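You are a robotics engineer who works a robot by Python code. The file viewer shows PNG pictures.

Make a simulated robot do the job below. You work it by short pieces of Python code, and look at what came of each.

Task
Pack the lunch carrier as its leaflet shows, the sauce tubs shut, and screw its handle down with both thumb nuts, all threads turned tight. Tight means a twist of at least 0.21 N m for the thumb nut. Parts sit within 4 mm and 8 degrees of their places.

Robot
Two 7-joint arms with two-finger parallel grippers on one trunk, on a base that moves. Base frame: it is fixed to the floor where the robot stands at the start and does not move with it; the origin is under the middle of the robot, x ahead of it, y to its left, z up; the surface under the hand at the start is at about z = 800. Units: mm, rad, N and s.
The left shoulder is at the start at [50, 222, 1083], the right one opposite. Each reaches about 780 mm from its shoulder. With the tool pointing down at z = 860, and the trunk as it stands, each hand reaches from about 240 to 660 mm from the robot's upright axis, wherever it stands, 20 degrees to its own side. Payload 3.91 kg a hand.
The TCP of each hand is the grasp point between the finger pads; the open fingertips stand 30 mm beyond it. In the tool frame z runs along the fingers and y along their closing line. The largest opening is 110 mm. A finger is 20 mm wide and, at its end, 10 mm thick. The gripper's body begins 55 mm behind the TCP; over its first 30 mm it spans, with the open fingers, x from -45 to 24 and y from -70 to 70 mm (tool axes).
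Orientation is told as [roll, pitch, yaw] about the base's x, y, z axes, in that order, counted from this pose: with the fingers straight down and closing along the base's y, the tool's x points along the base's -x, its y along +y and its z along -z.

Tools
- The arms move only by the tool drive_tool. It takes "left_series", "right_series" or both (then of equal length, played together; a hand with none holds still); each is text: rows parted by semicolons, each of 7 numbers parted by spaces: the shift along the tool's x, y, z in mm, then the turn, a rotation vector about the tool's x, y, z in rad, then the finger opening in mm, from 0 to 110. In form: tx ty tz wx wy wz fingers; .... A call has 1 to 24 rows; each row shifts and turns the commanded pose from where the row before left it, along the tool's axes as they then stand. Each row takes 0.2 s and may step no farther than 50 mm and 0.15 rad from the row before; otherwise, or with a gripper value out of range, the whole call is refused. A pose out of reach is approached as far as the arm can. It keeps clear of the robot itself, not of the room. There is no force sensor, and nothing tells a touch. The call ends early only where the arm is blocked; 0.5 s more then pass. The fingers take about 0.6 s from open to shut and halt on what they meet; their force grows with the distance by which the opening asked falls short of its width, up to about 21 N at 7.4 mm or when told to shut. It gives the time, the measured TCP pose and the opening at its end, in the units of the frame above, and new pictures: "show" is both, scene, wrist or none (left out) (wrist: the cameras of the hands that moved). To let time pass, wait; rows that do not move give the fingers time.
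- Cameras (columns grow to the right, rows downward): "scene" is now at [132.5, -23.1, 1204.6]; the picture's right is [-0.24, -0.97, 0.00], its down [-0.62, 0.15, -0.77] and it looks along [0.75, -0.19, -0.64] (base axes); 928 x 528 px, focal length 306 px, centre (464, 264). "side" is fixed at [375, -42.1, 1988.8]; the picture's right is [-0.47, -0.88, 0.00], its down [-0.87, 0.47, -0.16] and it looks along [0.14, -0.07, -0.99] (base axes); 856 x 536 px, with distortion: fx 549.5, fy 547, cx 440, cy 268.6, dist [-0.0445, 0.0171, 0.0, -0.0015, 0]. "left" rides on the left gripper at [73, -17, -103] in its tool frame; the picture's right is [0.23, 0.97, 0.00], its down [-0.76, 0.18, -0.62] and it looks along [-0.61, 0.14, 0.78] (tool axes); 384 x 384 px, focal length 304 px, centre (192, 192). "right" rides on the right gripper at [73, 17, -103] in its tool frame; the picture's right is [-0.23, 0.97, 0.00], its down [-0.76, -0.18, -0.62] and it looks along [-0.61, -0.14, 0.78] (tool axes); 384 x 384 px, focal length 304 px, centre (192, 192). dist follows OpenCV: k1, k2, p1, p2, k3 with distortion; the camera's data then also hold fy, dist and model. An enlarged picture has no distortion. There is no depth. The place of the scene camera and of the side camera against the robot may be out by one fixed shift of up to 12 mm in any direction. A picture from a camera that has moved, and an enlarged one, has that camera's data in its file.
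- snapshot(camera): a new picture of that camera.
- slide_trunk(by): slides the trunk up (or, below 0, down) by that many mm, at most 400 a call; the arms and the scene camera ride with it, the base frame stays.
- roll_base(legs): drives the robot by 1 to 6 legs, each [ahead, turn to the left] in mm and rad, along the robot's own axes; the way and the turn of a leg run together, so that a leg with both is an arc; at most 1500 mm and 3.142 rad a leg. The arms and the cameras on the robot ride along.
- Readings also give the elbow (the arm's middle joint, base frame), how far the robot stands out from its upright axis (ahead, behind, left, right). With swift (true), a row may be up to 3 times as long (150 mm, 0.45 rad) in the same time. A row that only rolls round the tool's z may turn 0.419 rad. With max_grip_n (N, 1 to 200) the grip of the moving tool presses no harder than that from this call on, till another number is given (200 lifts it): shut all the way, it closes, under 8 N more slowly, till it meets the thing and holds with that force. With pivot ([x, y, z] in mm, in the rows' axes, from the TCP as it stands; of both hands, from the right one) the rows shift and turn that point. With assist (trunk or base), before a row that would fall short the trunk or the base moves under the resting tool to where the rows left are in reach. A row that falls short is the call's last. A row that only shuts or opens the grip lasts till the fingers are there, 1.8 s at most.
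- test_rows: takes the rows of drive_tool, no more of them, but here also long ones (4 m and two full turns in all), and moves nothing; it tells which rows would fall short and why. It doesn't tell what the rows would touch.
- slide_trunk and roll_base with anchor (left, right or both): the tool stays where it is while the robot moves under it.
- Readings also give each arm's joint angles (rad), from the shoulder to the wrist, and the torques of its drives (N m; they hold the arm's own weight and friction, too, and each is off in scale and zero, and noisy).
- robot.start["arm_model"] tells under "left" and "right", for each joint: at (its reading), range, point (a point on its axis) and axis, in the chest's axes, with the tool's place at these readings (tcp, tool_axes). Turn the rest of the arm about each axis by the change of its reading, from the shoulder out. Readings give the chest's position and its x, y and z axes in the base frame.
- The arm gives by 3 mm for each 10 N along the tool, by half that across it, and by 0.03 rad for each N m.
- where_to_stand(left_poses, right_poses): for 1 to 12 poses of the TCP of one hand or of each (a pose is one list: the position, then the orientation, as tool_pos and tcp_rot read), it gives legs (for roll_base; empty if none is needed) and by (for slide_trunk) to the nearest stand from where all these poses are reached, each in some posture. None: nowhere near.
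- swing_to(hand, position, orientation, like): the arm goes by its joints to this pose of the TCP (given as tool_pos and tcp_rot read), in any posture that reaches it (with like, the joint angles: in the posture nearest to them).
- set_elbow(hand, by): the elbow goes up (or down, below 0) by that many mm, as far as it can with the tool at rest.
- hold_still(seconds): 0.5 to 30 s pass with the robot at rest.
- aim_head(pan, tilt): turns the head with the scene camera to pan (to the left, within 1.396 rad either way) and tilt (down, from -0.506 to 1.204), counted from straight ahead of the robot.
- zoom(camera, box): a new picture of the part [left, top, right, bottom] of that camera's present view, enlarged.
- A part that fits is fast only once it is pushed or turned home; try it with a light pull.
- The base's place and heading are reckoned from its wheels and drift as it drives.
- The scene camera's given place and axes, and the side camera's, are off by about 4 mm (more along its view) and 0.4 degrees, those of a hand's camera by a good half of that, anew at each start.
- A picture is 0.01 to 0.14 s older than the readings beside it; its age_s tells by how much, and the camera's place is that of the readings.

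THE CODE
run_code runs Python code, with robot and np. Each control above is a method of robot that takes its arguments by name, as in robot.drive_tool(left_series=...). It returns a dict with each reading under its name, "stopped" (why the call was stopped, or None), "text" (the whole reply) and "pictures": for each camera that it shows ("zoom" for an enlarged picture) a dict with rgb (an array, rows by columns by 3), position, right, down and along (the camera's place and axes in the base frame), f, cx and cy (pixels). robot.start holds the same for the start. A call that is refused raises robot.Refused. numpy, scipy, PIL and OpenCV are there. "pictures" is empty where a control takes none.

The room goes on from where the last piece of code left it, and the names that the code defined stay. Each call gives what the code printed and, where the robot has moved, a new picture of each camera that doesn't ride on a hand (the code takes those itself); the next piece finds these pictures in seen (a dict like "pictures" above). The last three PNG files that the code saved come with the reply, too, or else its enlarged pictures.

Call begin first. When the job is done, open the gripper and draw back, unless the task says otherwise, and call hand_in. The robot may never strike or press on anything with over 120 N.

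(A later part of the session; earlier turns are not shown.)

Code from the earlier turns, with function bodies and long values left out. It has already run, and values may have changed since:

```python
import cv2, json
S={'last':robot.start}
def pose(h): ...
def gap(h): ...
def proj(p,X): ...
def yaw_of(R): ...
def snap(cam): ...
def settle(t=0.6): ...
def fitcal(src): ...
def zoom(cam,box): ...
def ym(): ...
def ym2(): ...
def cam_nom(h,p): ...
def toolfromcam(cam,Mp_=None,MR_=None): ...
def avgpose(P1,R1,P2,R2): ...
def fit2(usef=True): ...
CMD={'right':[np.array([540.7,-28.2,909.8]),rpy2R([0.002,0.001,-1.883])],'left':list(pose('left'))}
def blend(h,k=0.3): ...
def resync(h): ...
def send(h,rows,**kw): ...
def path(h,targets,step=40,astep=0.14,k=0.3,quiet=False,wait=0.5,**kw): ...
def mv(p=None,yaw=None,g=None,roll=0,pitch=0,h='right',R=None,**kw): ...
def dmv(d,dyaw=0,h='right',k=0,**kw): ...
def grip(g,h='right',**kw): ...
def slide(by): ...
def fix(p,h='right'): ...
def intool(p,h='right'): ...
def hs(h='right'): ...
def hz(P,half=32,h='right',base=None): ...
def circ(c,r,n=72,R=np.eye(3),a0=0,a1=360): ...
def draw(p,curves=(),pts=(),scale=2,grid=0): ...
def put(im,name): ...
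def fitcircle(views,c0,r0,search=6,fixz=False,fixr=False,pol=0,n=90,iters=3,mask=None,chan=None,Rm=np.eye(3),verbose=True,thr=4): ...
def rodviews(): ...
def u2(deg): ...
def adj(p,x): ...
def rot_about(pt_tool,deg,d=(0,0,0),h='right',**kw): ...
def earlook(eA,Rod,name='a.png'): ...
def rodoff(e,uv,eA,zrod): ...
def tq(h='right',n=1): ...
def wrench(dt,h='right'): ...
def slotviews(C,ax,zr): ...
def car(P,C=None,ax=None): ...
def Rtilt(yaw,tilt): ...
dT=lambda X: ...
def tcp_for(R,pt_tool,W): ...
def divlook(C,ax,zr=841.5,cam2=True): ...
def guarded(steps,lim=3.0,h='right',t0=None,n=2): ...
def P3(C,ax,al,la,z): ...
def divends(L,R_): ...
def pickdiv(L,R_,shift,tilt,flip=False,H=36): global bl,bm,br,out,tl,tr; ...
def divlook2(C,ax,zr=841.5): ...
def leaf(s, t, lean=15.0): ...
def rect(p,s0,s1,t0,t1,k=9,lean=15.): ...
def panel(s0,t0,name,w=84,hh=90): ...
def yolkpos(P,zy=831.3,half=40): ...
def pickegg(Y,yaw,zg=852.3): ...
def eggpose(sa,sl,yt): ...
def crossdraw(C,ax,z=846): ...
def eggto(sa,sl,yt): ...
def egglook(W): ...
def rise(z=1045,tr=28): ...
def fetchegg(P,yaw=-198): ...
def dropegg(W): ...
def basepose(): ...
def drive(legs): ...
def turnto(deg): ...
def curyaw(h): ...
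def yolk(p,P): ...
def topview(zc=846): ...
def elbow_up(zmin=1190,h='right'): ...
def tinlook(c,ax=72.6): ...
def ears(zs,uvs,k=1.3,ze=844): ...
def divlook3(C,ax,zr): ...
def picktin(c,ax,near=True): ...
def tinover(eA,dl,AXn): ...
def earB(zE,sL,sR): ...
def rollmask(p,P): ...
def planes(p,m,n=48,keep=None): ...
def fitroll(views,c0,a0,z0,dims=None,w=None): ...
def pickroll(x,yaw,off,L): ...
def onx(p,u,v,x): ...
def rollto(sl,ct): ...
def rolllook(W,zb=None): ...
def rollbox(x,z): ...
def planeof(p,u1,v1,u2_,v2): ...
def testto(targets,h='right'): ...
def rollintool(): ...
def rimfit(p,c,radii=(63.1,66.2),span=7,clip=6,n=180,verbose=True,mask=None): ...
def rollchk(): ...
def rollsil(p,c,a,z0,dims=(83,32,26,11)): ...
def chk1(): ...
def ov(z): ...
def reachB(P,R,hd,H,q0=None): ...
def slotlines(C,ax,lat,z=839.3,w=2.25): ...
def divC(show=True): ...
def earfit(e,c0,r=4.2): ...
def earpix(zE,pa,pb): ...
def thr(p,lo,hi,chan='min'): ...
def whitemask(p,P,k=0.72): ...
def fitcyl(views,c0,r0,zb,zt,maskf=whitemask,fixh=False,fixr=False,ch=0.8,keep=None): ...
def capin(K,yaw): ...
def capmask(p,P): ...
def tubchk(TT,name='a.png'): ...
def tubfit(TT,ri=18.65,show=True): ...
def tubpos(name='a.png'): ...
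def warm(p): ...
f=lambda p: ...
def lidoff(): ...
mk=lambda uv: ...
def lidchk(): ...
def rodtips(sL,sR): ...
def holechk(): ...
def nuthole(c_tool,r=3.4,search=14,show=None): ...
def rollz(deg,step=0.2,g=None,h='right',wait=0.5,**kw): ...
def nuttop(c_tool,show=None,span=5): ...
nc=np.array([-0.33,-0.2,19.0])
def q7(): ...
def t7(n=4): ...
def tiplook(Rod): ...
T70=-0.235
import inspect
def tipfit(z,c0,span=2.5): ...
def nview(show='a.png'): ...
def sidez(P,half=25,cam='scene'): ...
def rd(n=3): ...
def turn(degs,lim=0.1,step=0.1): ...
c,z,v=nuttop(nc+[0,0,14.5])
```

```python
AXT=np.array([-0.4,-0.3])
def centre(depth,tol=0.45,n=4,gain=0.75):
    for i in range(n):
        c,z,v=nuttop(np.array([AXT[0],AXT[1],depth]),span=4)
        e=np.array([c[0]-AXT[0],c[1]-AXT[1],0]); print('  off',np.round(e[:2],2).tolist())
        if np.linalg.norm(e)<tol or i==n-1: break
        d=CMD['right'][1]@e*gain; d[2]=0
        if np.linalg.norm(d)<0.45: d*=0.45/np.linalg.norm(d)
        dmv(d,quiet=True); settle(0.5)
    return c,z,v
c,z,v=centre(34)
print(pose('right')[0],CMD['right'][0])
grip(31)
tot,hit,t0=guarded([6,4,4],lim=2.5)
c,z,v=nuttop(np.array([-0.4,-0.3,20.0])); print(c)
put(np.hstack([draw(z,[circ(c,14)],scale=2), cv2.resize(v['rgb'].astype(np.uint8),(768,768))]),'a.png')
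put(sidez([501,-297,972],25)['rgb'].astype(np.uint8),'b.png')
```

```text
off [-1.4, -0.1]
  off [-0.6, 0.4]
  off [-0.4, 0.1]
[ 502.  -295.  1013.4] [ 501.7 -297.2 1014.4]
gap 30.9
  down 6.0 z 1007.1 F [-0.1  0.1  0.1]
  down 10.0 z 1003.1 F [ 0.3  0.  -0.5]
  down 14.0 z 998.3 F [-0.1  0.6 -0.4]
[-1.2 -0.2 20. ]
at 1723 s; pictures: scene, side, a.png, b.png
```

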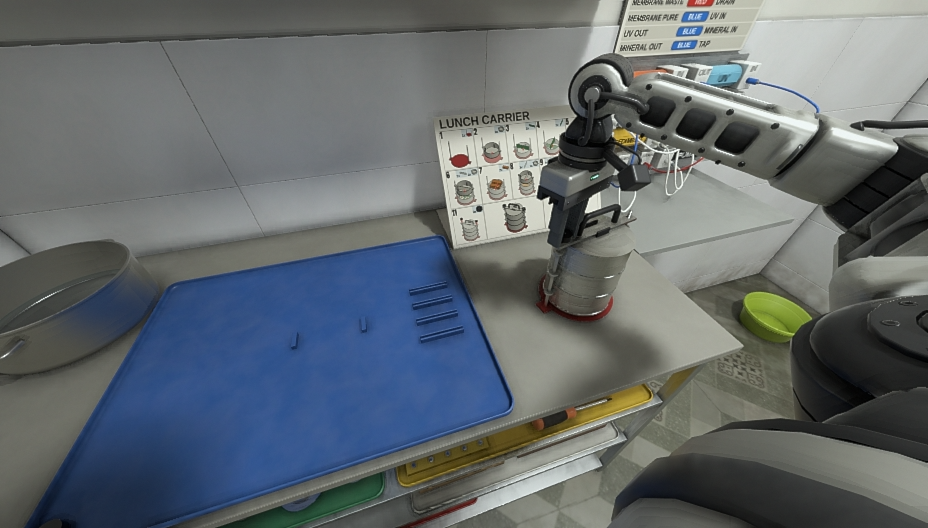

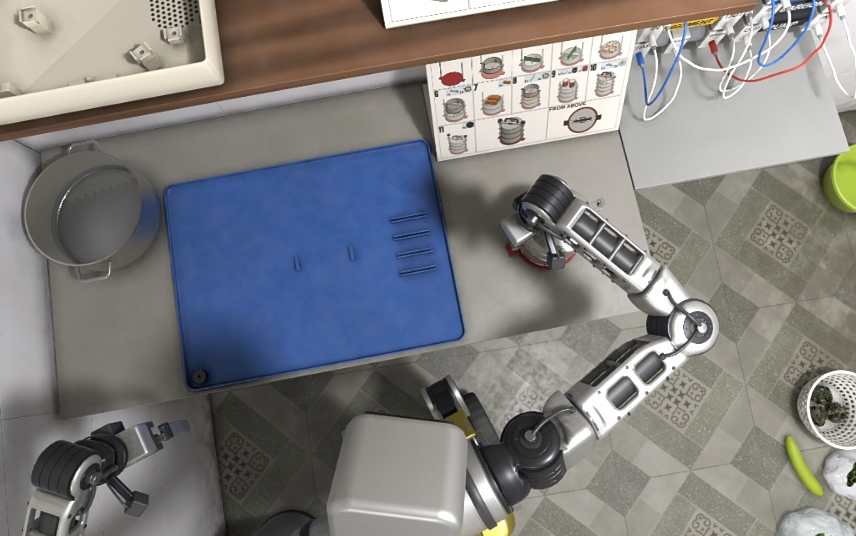

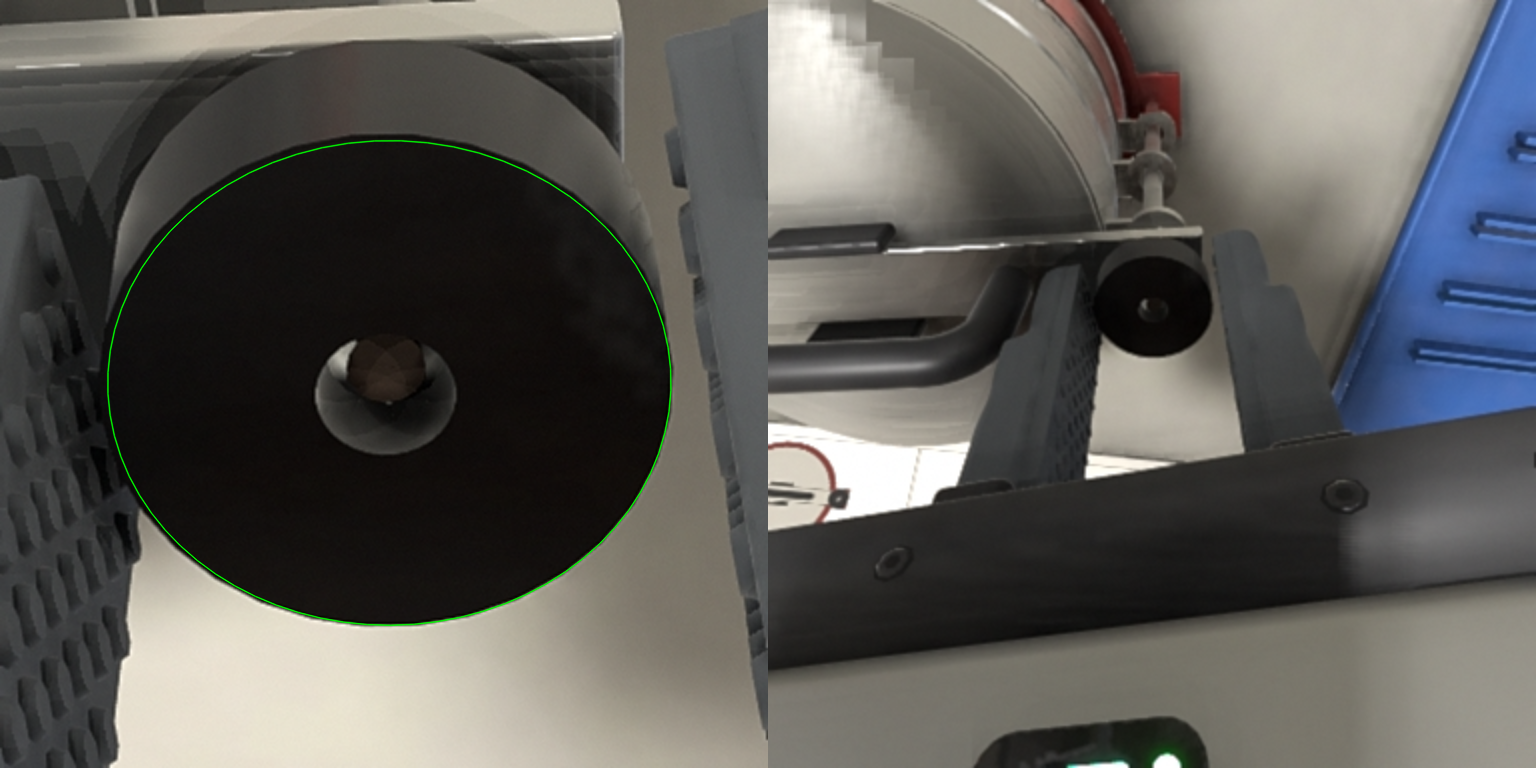

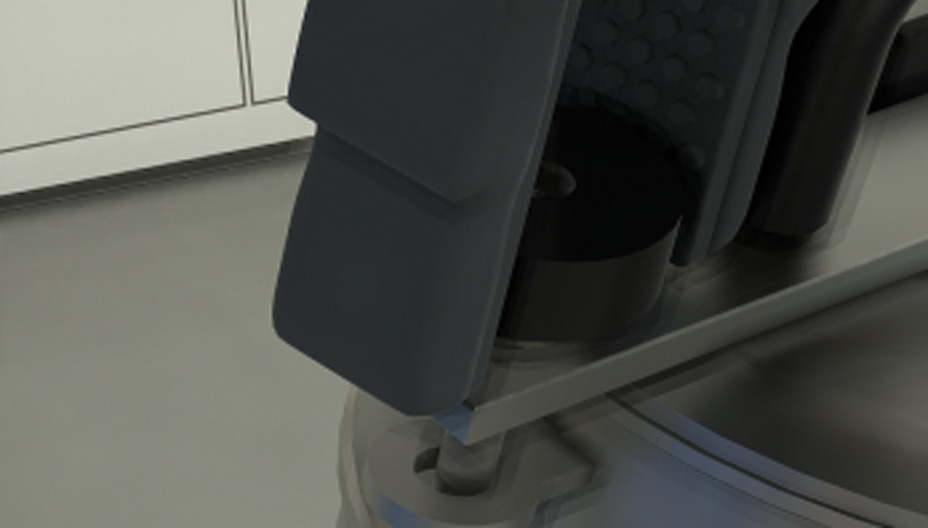

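```python
slide(1.0)
print('zero',rd(4)[6])
grip(0)
print('twist',rd(3)[6]-T70)
slide(-0.6)
hit=turn([30,40,40,40],lim=0.09)
if not hit:
    slide(-0.5); hit=turn([40,40,40,40],lim=0.09)
nc=np.array([-0.4,-0.3,19.7])
c,z,v=nview()
```

```text
zero -0.22499999999999998
gap 27.0
twist 0.0050000000000000044
turn 30 q7 -2.253 twist -0.025 pos [ 501.2 -295.6  999.3] gap 27.0
turn 40 q7 -1.550 twist -0.012 pos [ 501.5 -295.4  999.3] gap 27.0
turn 40 q7 -0.850 twist -0.018 pos [ 501.2 -295.2  999.2] gap 27.0
turn 40 q7 -0.154 twist -0.005 pos [ 501.  -294.8  999.1] gap 27.0
turn 40 q7 0.541 twist -0.008 pos [ 500.6 -294.7  998.1] gap 27.0
turn 40 q7 1.239 twist -0.012 pos [ 500.4 -294.5  998.9] gap 27.0
turn 40 q7 1.939 twist 0.032 pos [ 500.8 -294.3  998.8] gap 27.0
turn 40 q7 2.639 twist 0.005 pos [ 501.6 -293.7  998.9] gap 27.0
nut in tool [-0.3, -0.3, 19.7] gap 27.0 q7 2.639
at 1762 s; pictures: scene, side, a.png
```

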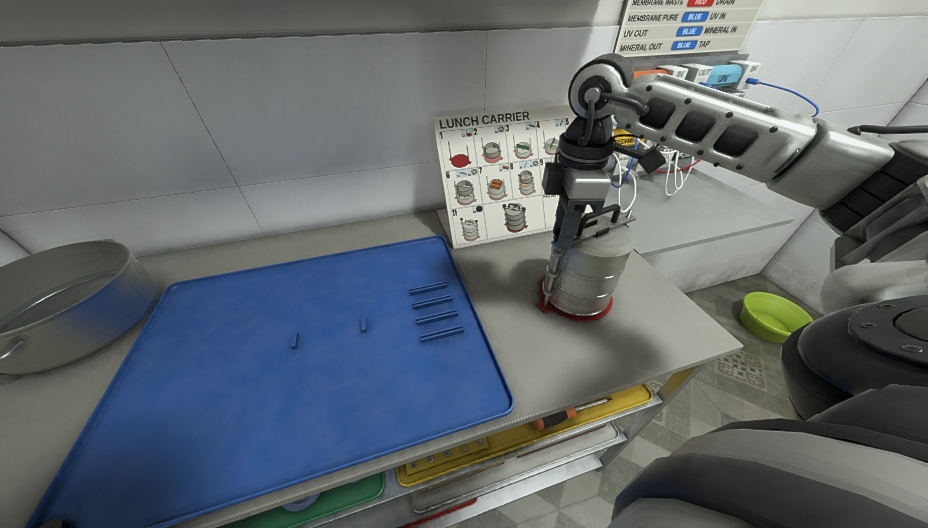

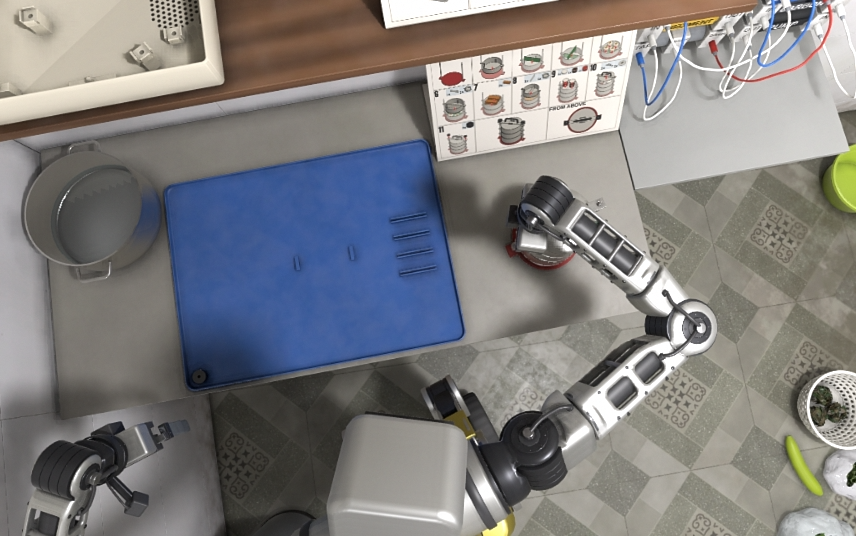

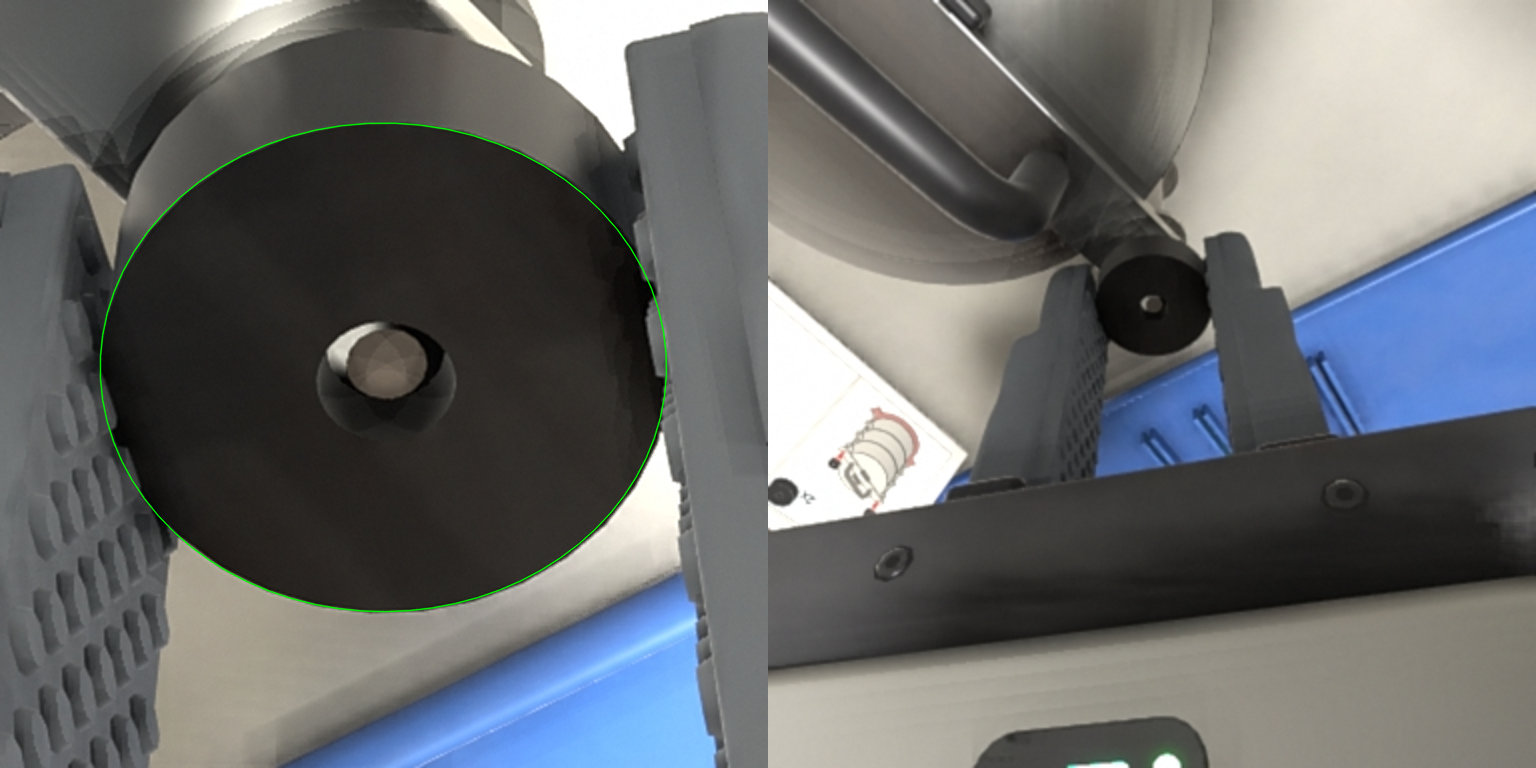

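```python
def depthfit(d0,span=3):
    """fit the nut's top centre and depth in the tool from its outline"""
    v=hs(); z=intool(hz(v['P']+v['R']@np.array([AXT[0],AXT[1],d0]),40,base=v))
    a=z['rgb'].astype(np.float32).mean(2); q=dict(z); q['rgb']=np.dstack([np.log(a+6)*50]*3)
    return z,v
def regrip(depth_now,lift=14,newdepth=20.0):
    grip(34); slide(lift)
    back=np.degrees(q7()+2.78)
    rollz(-back,step=0.25)
    c,z,v=centre(depth_now+lift)
    grip(31)
    dn=depth_now+lift-newdepth
    tot,hit,t0=guarded([dn-5,5],lim=2.5)
    c,z,v=nuttop(np.array([AXT[0],AXT[1],newdepth])); print('nut',np.round(c,2).tolist(), 'pos',pose('right')[0],CMD['right'][0])
    put(np.hstack([draw(z,[circ(c,14)],scale=2), cv2.resize(v['rgb'].astype(np.uint8),(768,768))]),'a.png')
    return hit
hit=regrip(19.7)
put(sidez([501,-297,972],25)['rgb'].astype(np.uint8),'b.png')
```

```text
gap 34.0
  off [-0.5, -1.0]
  off [-0.4, 0.4]
  off [1.1, 0.3]
  off [-0.0, -1.1]
gap 31.0
  down 8.7 z 1003.7 F [-0.6 -1.   1.1]
  down 13.7 z 998.2 F [-0.5 -1.   0.7]
nut [-0.3, -0.7, 20.0] pos [ 502.5 -294.6  998.2] [ 501.6 -297.4 1000.6]
at 1781 s; pictures: scene, side, a.png, b.png
```

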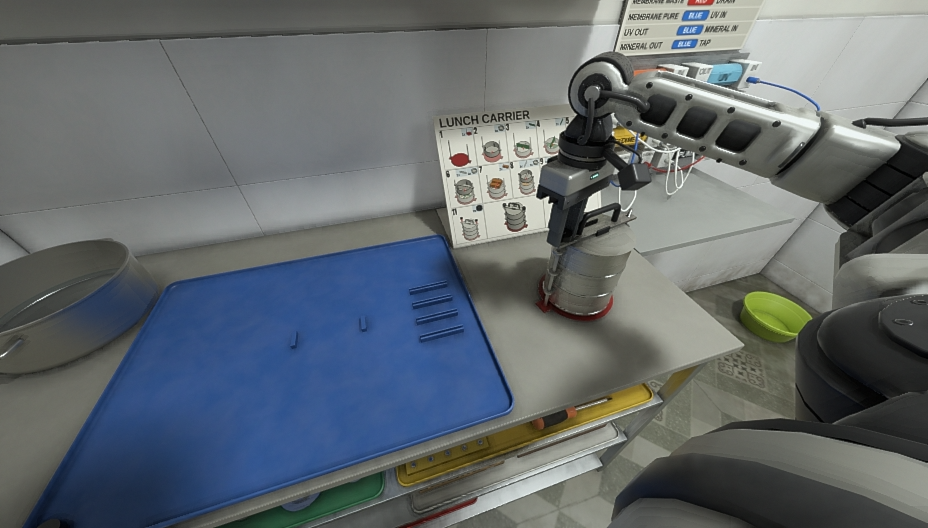

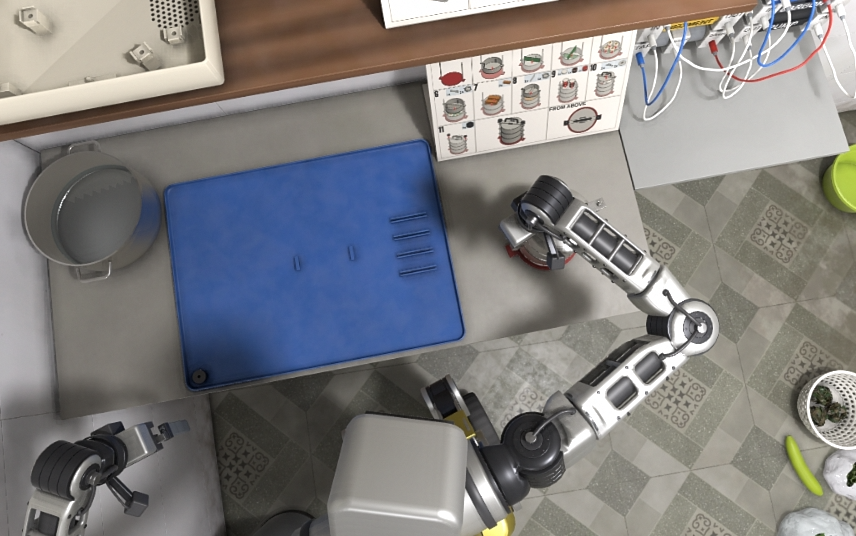

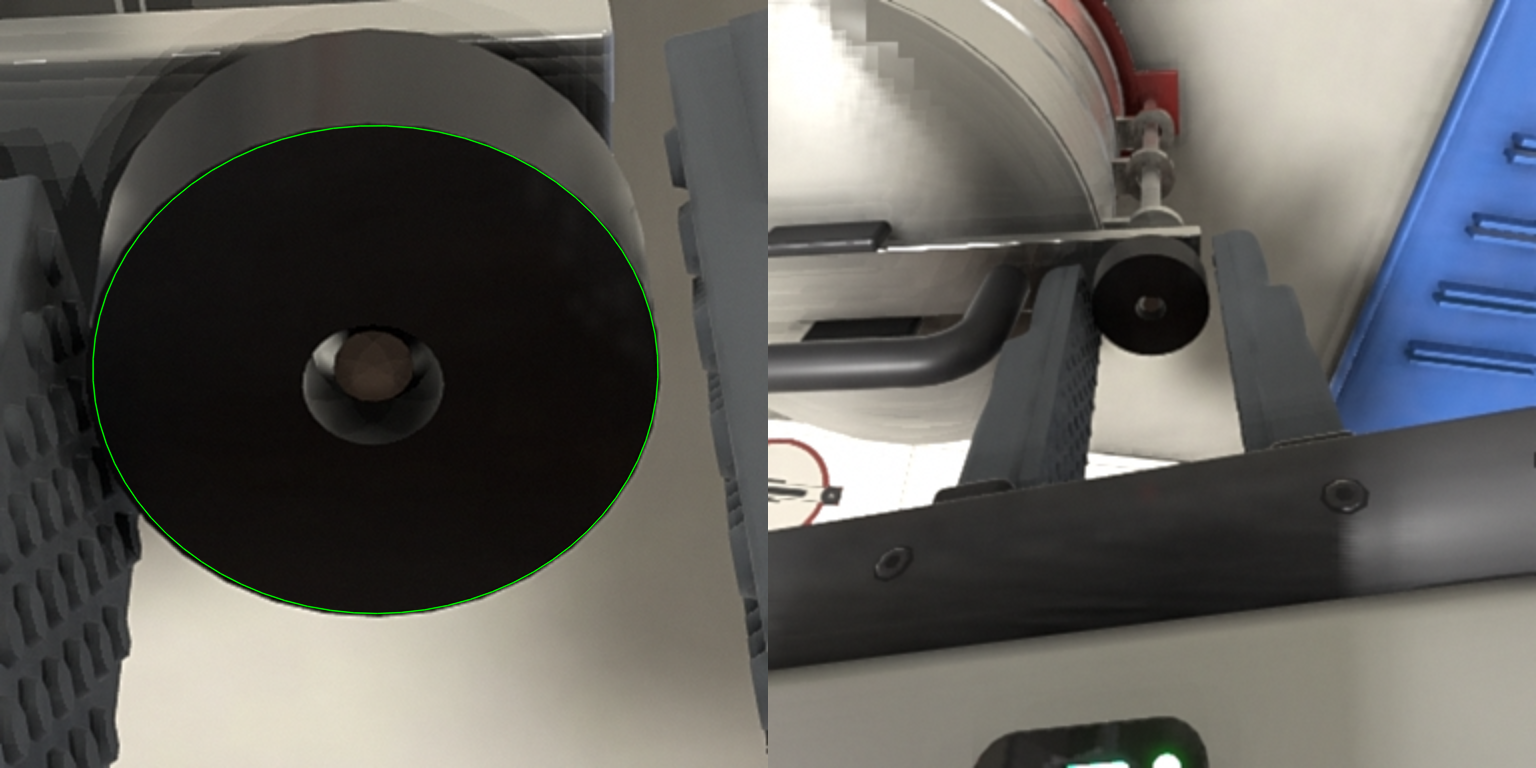

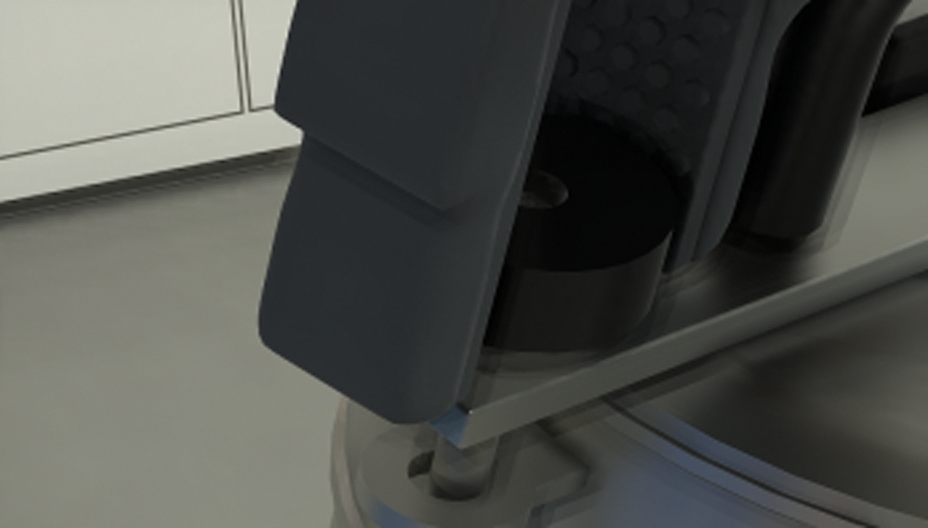

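```python
slide(0.6)
grip(0)
print('twist',rd(3)[6]-T70)
slide(-0.5)
hit=turn([25]*6,lim=0.075)
if not hit:
    slide(-0.5); hit=turn([25]*7,lim=0.075)
nc=np.array([-0.4,-0.3,19.9])
c,z,v=nview()
```

```text
gap 26.4
twist -0.015000000000000013
turn 25 q7 -2.340 twist 0.008 pos [ 501.8 -295.3  998.9] gap 26.4
turn 25 q7 -1.908 twist -0.005 pos [ 501.6 -295.4  998.9] gap 26.6
turn 25 q7 -1.468 twist -0.008 pos [ 502.  -295.   998.8] gap 26.6
turn 25 q7 -1.028 twist -0.008 pos [ 501.8 -294.9  998.7] gap 26.6
turn 25 q7 -0.599 twist -0.022 pos [ 501.9 -294.8  998.6] gap 26.4
turn 25 q7 -0.154 twist -0.035 pos [ 500.5 -294.  1000.1] gap 26.4
turn 25 q7 0.276 twist -0.025 pos [ 500.6 -293.6 1000.1] gap 26.4
turn 25 q7 0.709 twist -0.042 pos [ 502.5 -294.5  999.3] gap 26.3
turn 25 q7 1.150 twist -0.025 pos [ 502.7 -294.3  999.2] gap 26.3
turn 25 q7 1.583 twist -0.012 pos [ 503.1 -293.6  998. ] gap 26.3
turn 25 q7 2.019 twist -0.008 pos [ 503.3 -293.5  997.9] gap 26.1
turn 25 q7 2.457 twist 0.012 pos [ 502.8 -293.4  997.8] gap 26.0
turn 25 q7 2.885 twist -0.038 pos [ 502.8 -293.7  997.7] gap 26.0
nut in tool [-0.6, -0.2, 19.9] gap 26.0 q7 2.885
at 1831 s; pictures: scene, side, a.png
```

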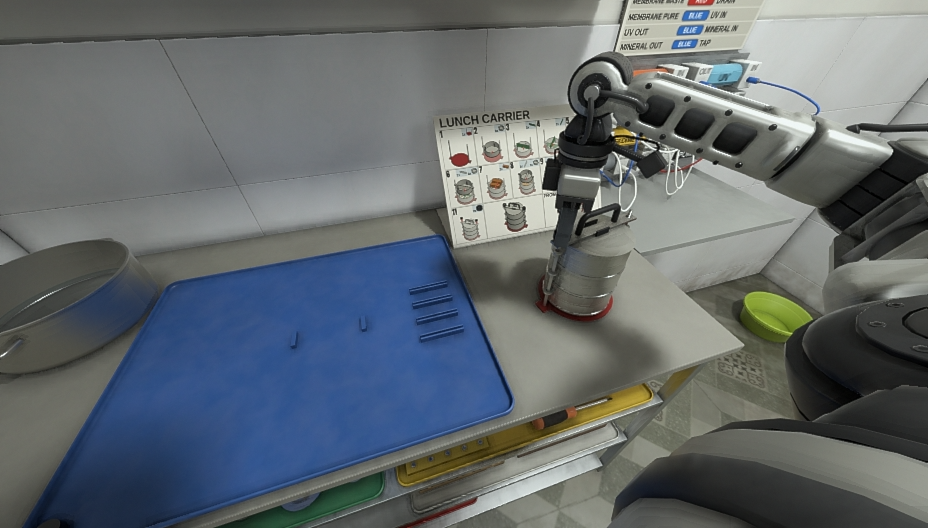

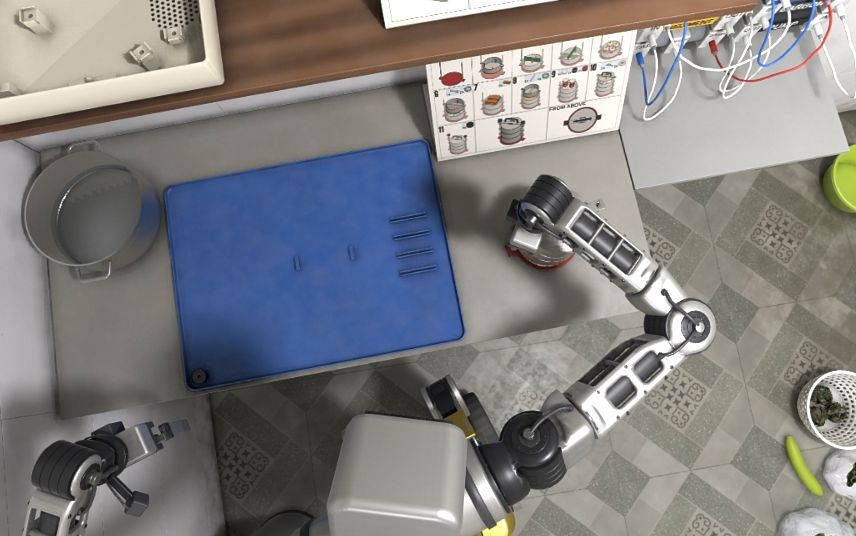

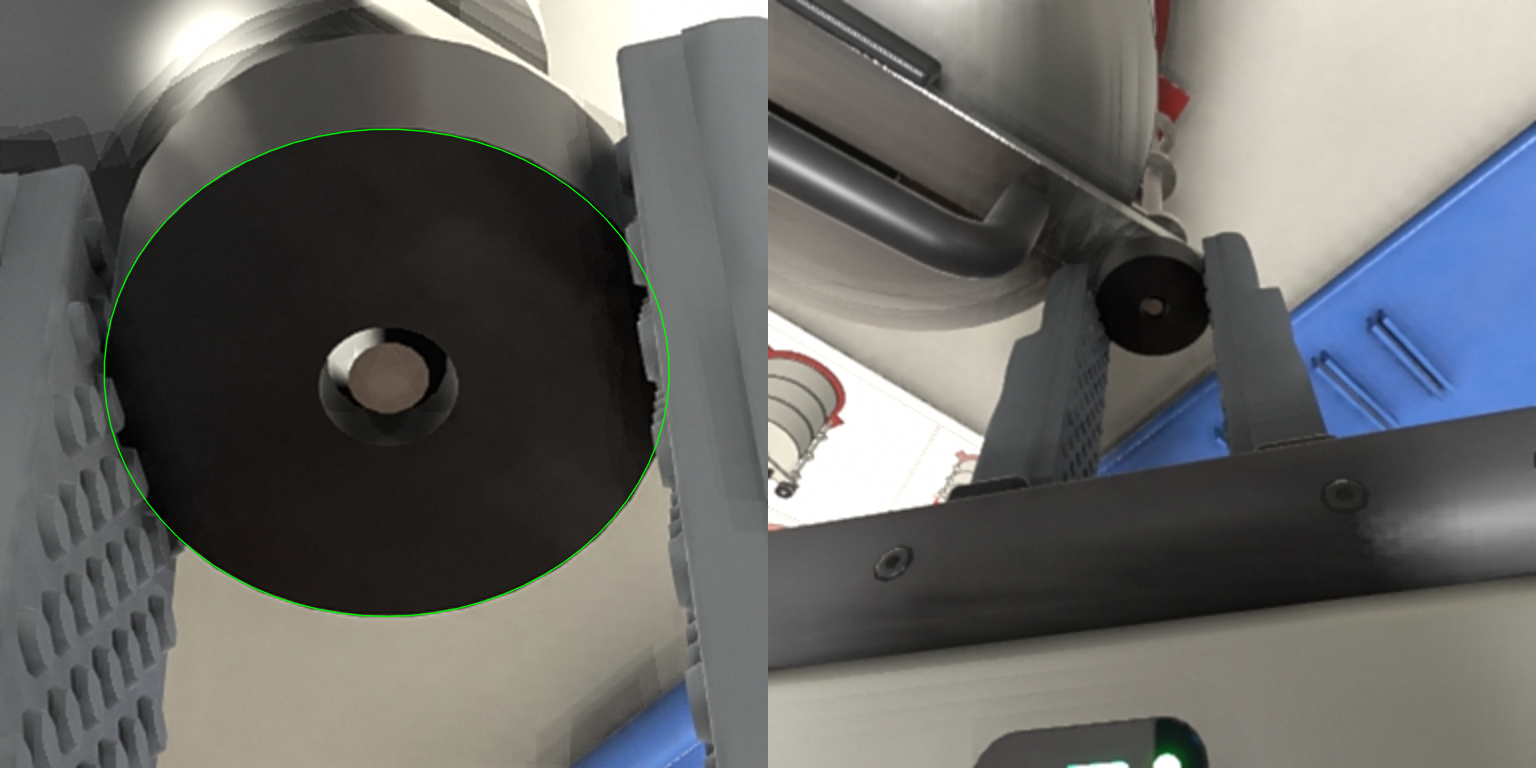

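```python
def regrip(depth_now,lift=14,newdepth=20.0,q=-2.78,tol=0.7):
    grip(34); slide(lift)
    back=np.degrees(q7()-q)
    rollz(-back,step=0.25)
    c,z,v=centre(depth_now+lift,tol=tol)
    grip(31)
    dn=depth_now+lift-newdepth
    tot,hit,t0=guarded([dn-5,5],lim=2.5)
    c,z,v=nuttop(np.array([AXT[0],AXT[1],newdepth])); print('nut',np.round(c,2).tolist(), 'pos',pose('right')[0],CMD['right'][0])
    put(np.hstack([draw(z,[circ(c,14)],scale=2), cv2.resize(v['rgb'].astype(np.uint8),(768,768))]),'a.png')
    return hit
hit=regrip(19.6)
put(sidez([501,-297,972],25)['rgb'].astype(np.uint8),'b.png')
```

```text
gap 34.2
  off [-0.4, -0.1]
gap 31.2
  down 8.6 z 1003.4 F [-2.2 -1.5  1.6]
  down 13.6 z 999.5 F [-1.5 -1.1  1.6]
nut [-0.4, -0.4, 20.0] pos [ 502.1 -292.6  999.5] [ 501.6 -297.4 1000.6]
at 1844 s; pictures: scene, side, a.png, b.png
```

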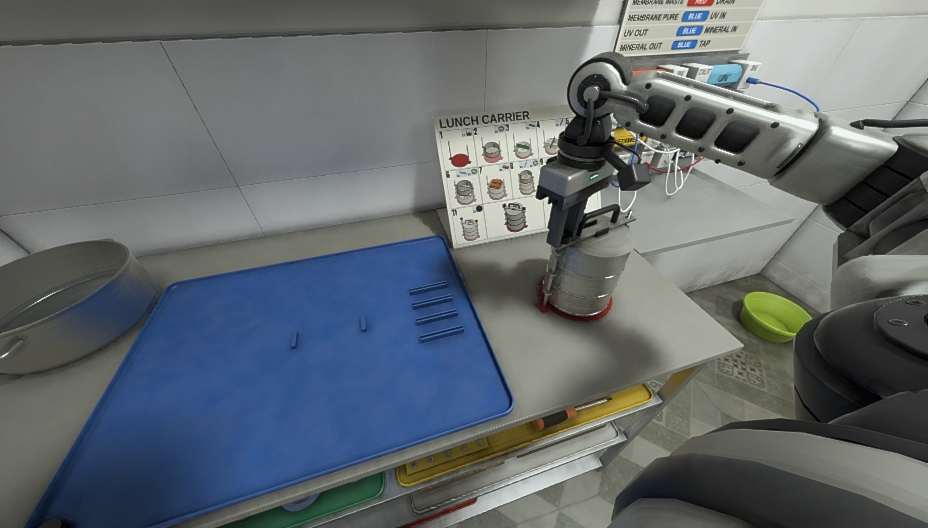

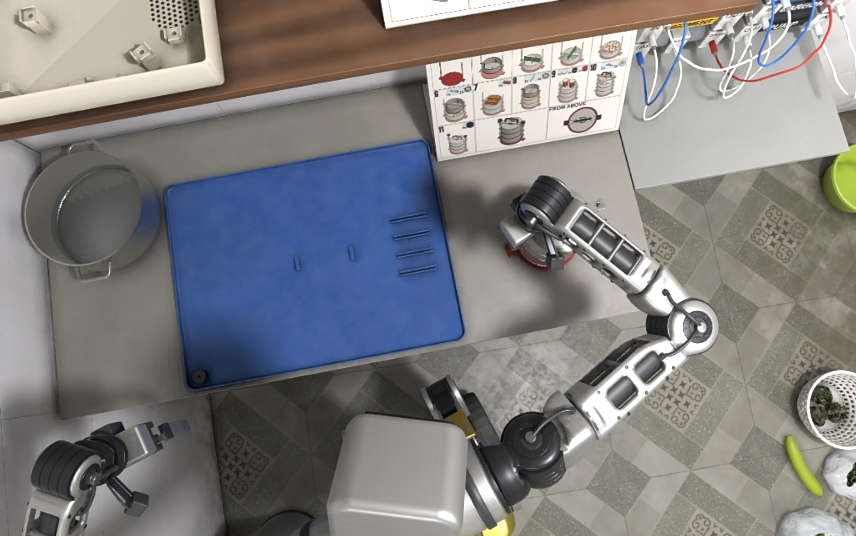

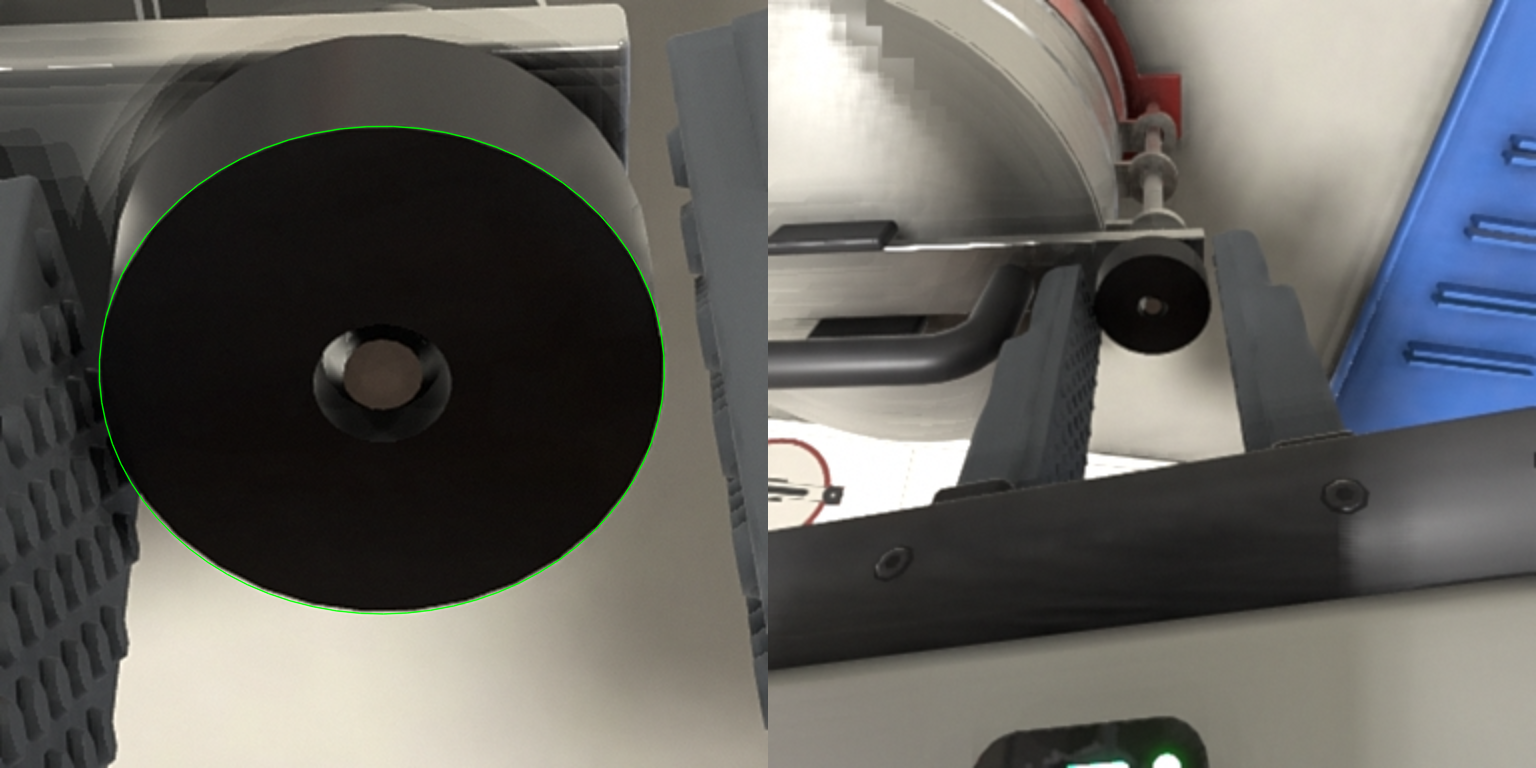

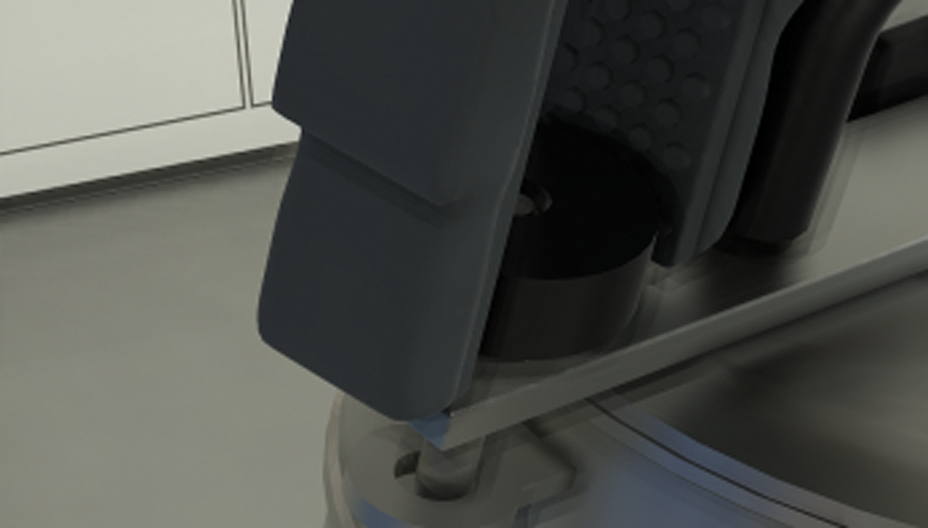

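```python
grip(0)
print('twist',rd(3)[6]-T70)
slide(-0.5)
hit=turn([20]*8,lim=0.075)
if not hit:
    slide(-0.5); hit=turn([20]*8,lim=0.075)
nc=np.array([-0.4,-0.3,20.1])
c,z,v=nview()
```

```text
gap 27.1
twist 0.008333333333333304
turn 20 q7 -2.426 twist 0.025 pos [ 501.8 -292.9  999.4] gap 27.1
turn 20 q7 -2.070 twist 0.018 pos [ 501.8 -292.8  999.4] gap 27.1
turn 20 q7 -1.724 twist 0.038 pos [ 501.9 -292.8  999.3] gap 27.1
turn 20 q7 -1.372 twist 0.025 pos [ 501.7 -292.5  999.3] gap 27.1
turn 20 q7 -1.030 twist -0.018 pos [ 501.8 -292.6  999.2] gap 27.1
turn 20 q7 -0.681 twist -0.022 pos [ 501.8 -292.6  999.2] gap 27.1
turn 20 q7 -0.332 twist -0.042 pos [ 501.8 -292.7  999.1] gap 27.1
turn 20 q7 0.016 twist -0.042 pos [ 501.2 -293.9  998.1] gap 27.1
turn 20 q7 0.368 twist 0.035 pos [ 501.2 -293.9  998.1] gap 27.1
turn 20 q7 0.717 twist -0.035 pos [ 501.2 -294.   998. ] gap 27.1
turn 20 q7 1.065 twist -0.018 pos [ 501.2 -294.   998. ] gap 27.1
turn 20 q7 1.412 twist -0.035 pos [ 501.2 -294.   997.9] gap 27.1
turn 20 q7 1.772 twist 0.015 pos [ 501.3 -293.9  997.8] gap 27.1
turn 20 q7 2.114 twist -0.038 pos [ 501.3 -293.8  997.8] gap 27.1
turn 20 q7 2.464 twist -0.055 pos [ 501.2 -293.8  997.7] gap 27.1
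turn 20 q7 2.819 twist -0.035 pos [ 501.  -293.6  997.7] gap 27.0
nut in tool [-0.5, -0.1, 20.1] gap 27.0 q7 2.819
at 1900 s; pictures: scene, side, a.png
```

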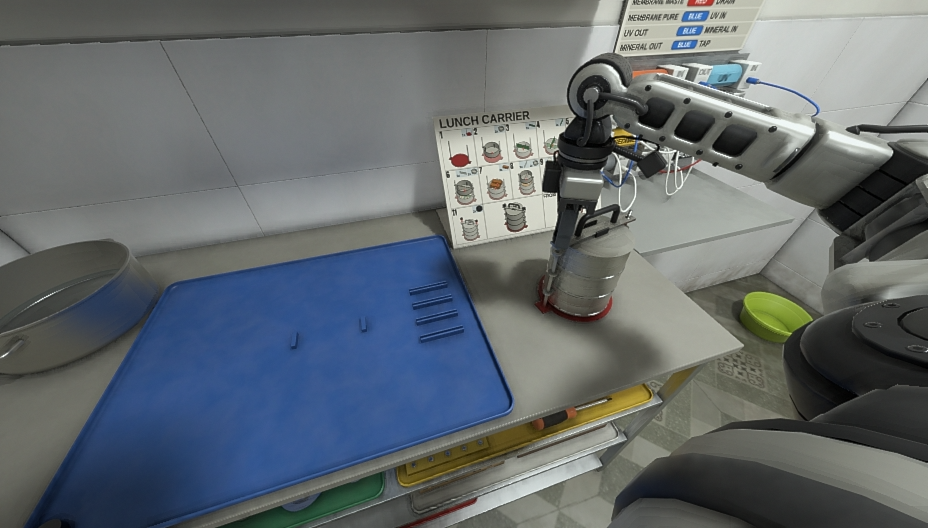

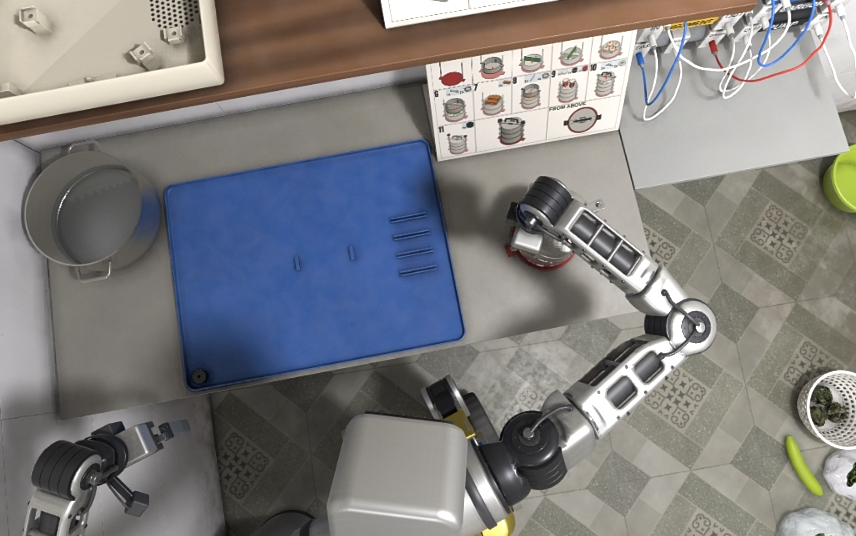

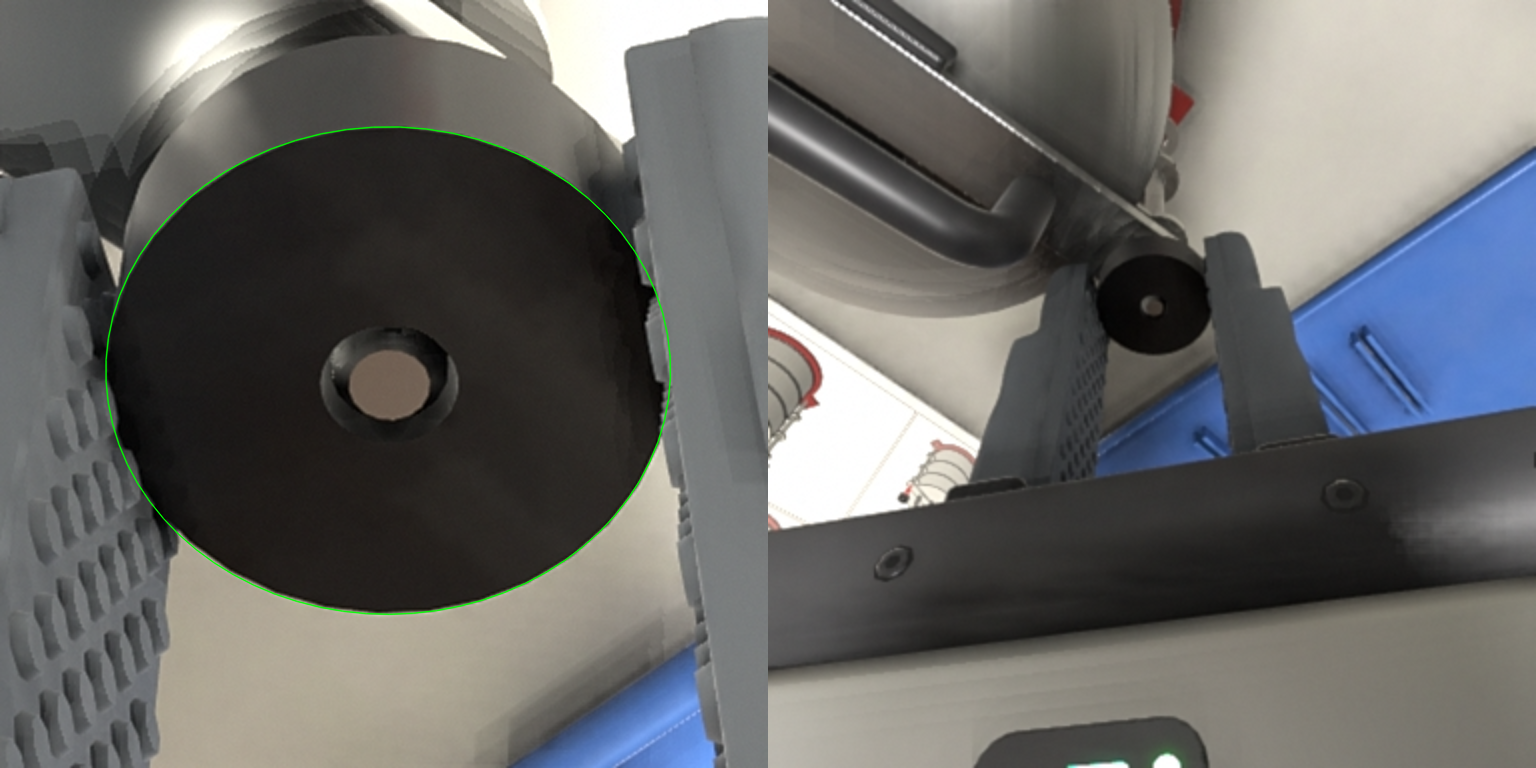

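```python
hit=regrip(20.3)
put(sidez([501,-294,972],25)['rgb'].astype(np.uint8),'b.png')
if not hit:
    grip(0)
    print('twist',rd(3)[6]-T70)
    slide(-0.5)
    hit=turn([20]*8,lim=0.08)
    if not hit:
        slide(-0.5); hit=turn([20]*8,lim=0.08)
    c,z,v=nview()
```

```text
gap 33.9
  off [-0.9, -0.1]
  off [-0.9, -0.1]
  off [0.5, -0.2]
gap 31.1
  down 9.3 z 1002.4 F [-0.1 -0.4  0.5]
  down 14.3 z 997.3 F [-0.3 -0.2 -0. ]
nut [-0.4, -0.7, 20.0] pos [ 502.6 -292.9  997.3] [ 502.9 -297.4  999.3]
gap 27.0
twist -0.0050000000000000044
turn 20 q7 -2.429 twist -0.015 pos [ 502.3 -293.2  996.3] gap 27.0
turn 20 q7 -2.082 twist -0.025 pos [ 502.2 -293.5  996.2] gap 27.0
turn 20 q7 -1.728 twist -0.002 pos [ 501.8 -293.4  996.2] gap 27.0
turn 20 q7 -1.386 twist 0.035 pos [ 502.1 -292.5  997.1] gap 27.0
turn 20 q7 -1.031 twist -0.038 pos [ 502.4 -293.3  996.1] gap 27.0
turn 20 q7 -0.682 twist -0.008 pos [ 502.3 -293.1  996.1] gap 27.0
turn 20 q7 -0.339 twist -0.035 pos [ 503.7 -292.3  996.8] gap 27.0
turn 20 q7 0.012 twist 0.028 pos [ 502.1 -291.   997.2] gap 27.0
turn 20 q7 0.361 twist 0.032 pos [ 502.  -291.8  997.6] gap 27.0
turn 20 q7 0.709 twist 0.038 pos [ 501.9 -291.8  997.7] gap 27.0
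turn 20 q7 1.063 twist -0.012 pos [ 502.1 -291.5  997.3] gap 27.0
turn 20 q7 1.407 twist 0.018 pos [ 501.7 -291.4  997.3] gap 27.0
turn 20 q7 1.761 twist 0.005 pos [ 500.7 -291.9  996.2] gap 27.0
turn 20 q7 2.103 twist 0.028 pos [ 502.1 -291.9  996.4] gap 27.0
turn 20 q7 2.461 twist 0.025 pos [ 502.1 -292.4  996.6] gap 27.0
turn 20 q7 2.810 twist 0.028 pos [ 501.8 -292.4  996.4] gap 27.0
nut in tool [-0.6, -0.3, 20.1] gap 27.0 q7 2.81
at 1973 s; pictures: scene, side, b.png, a.png
```

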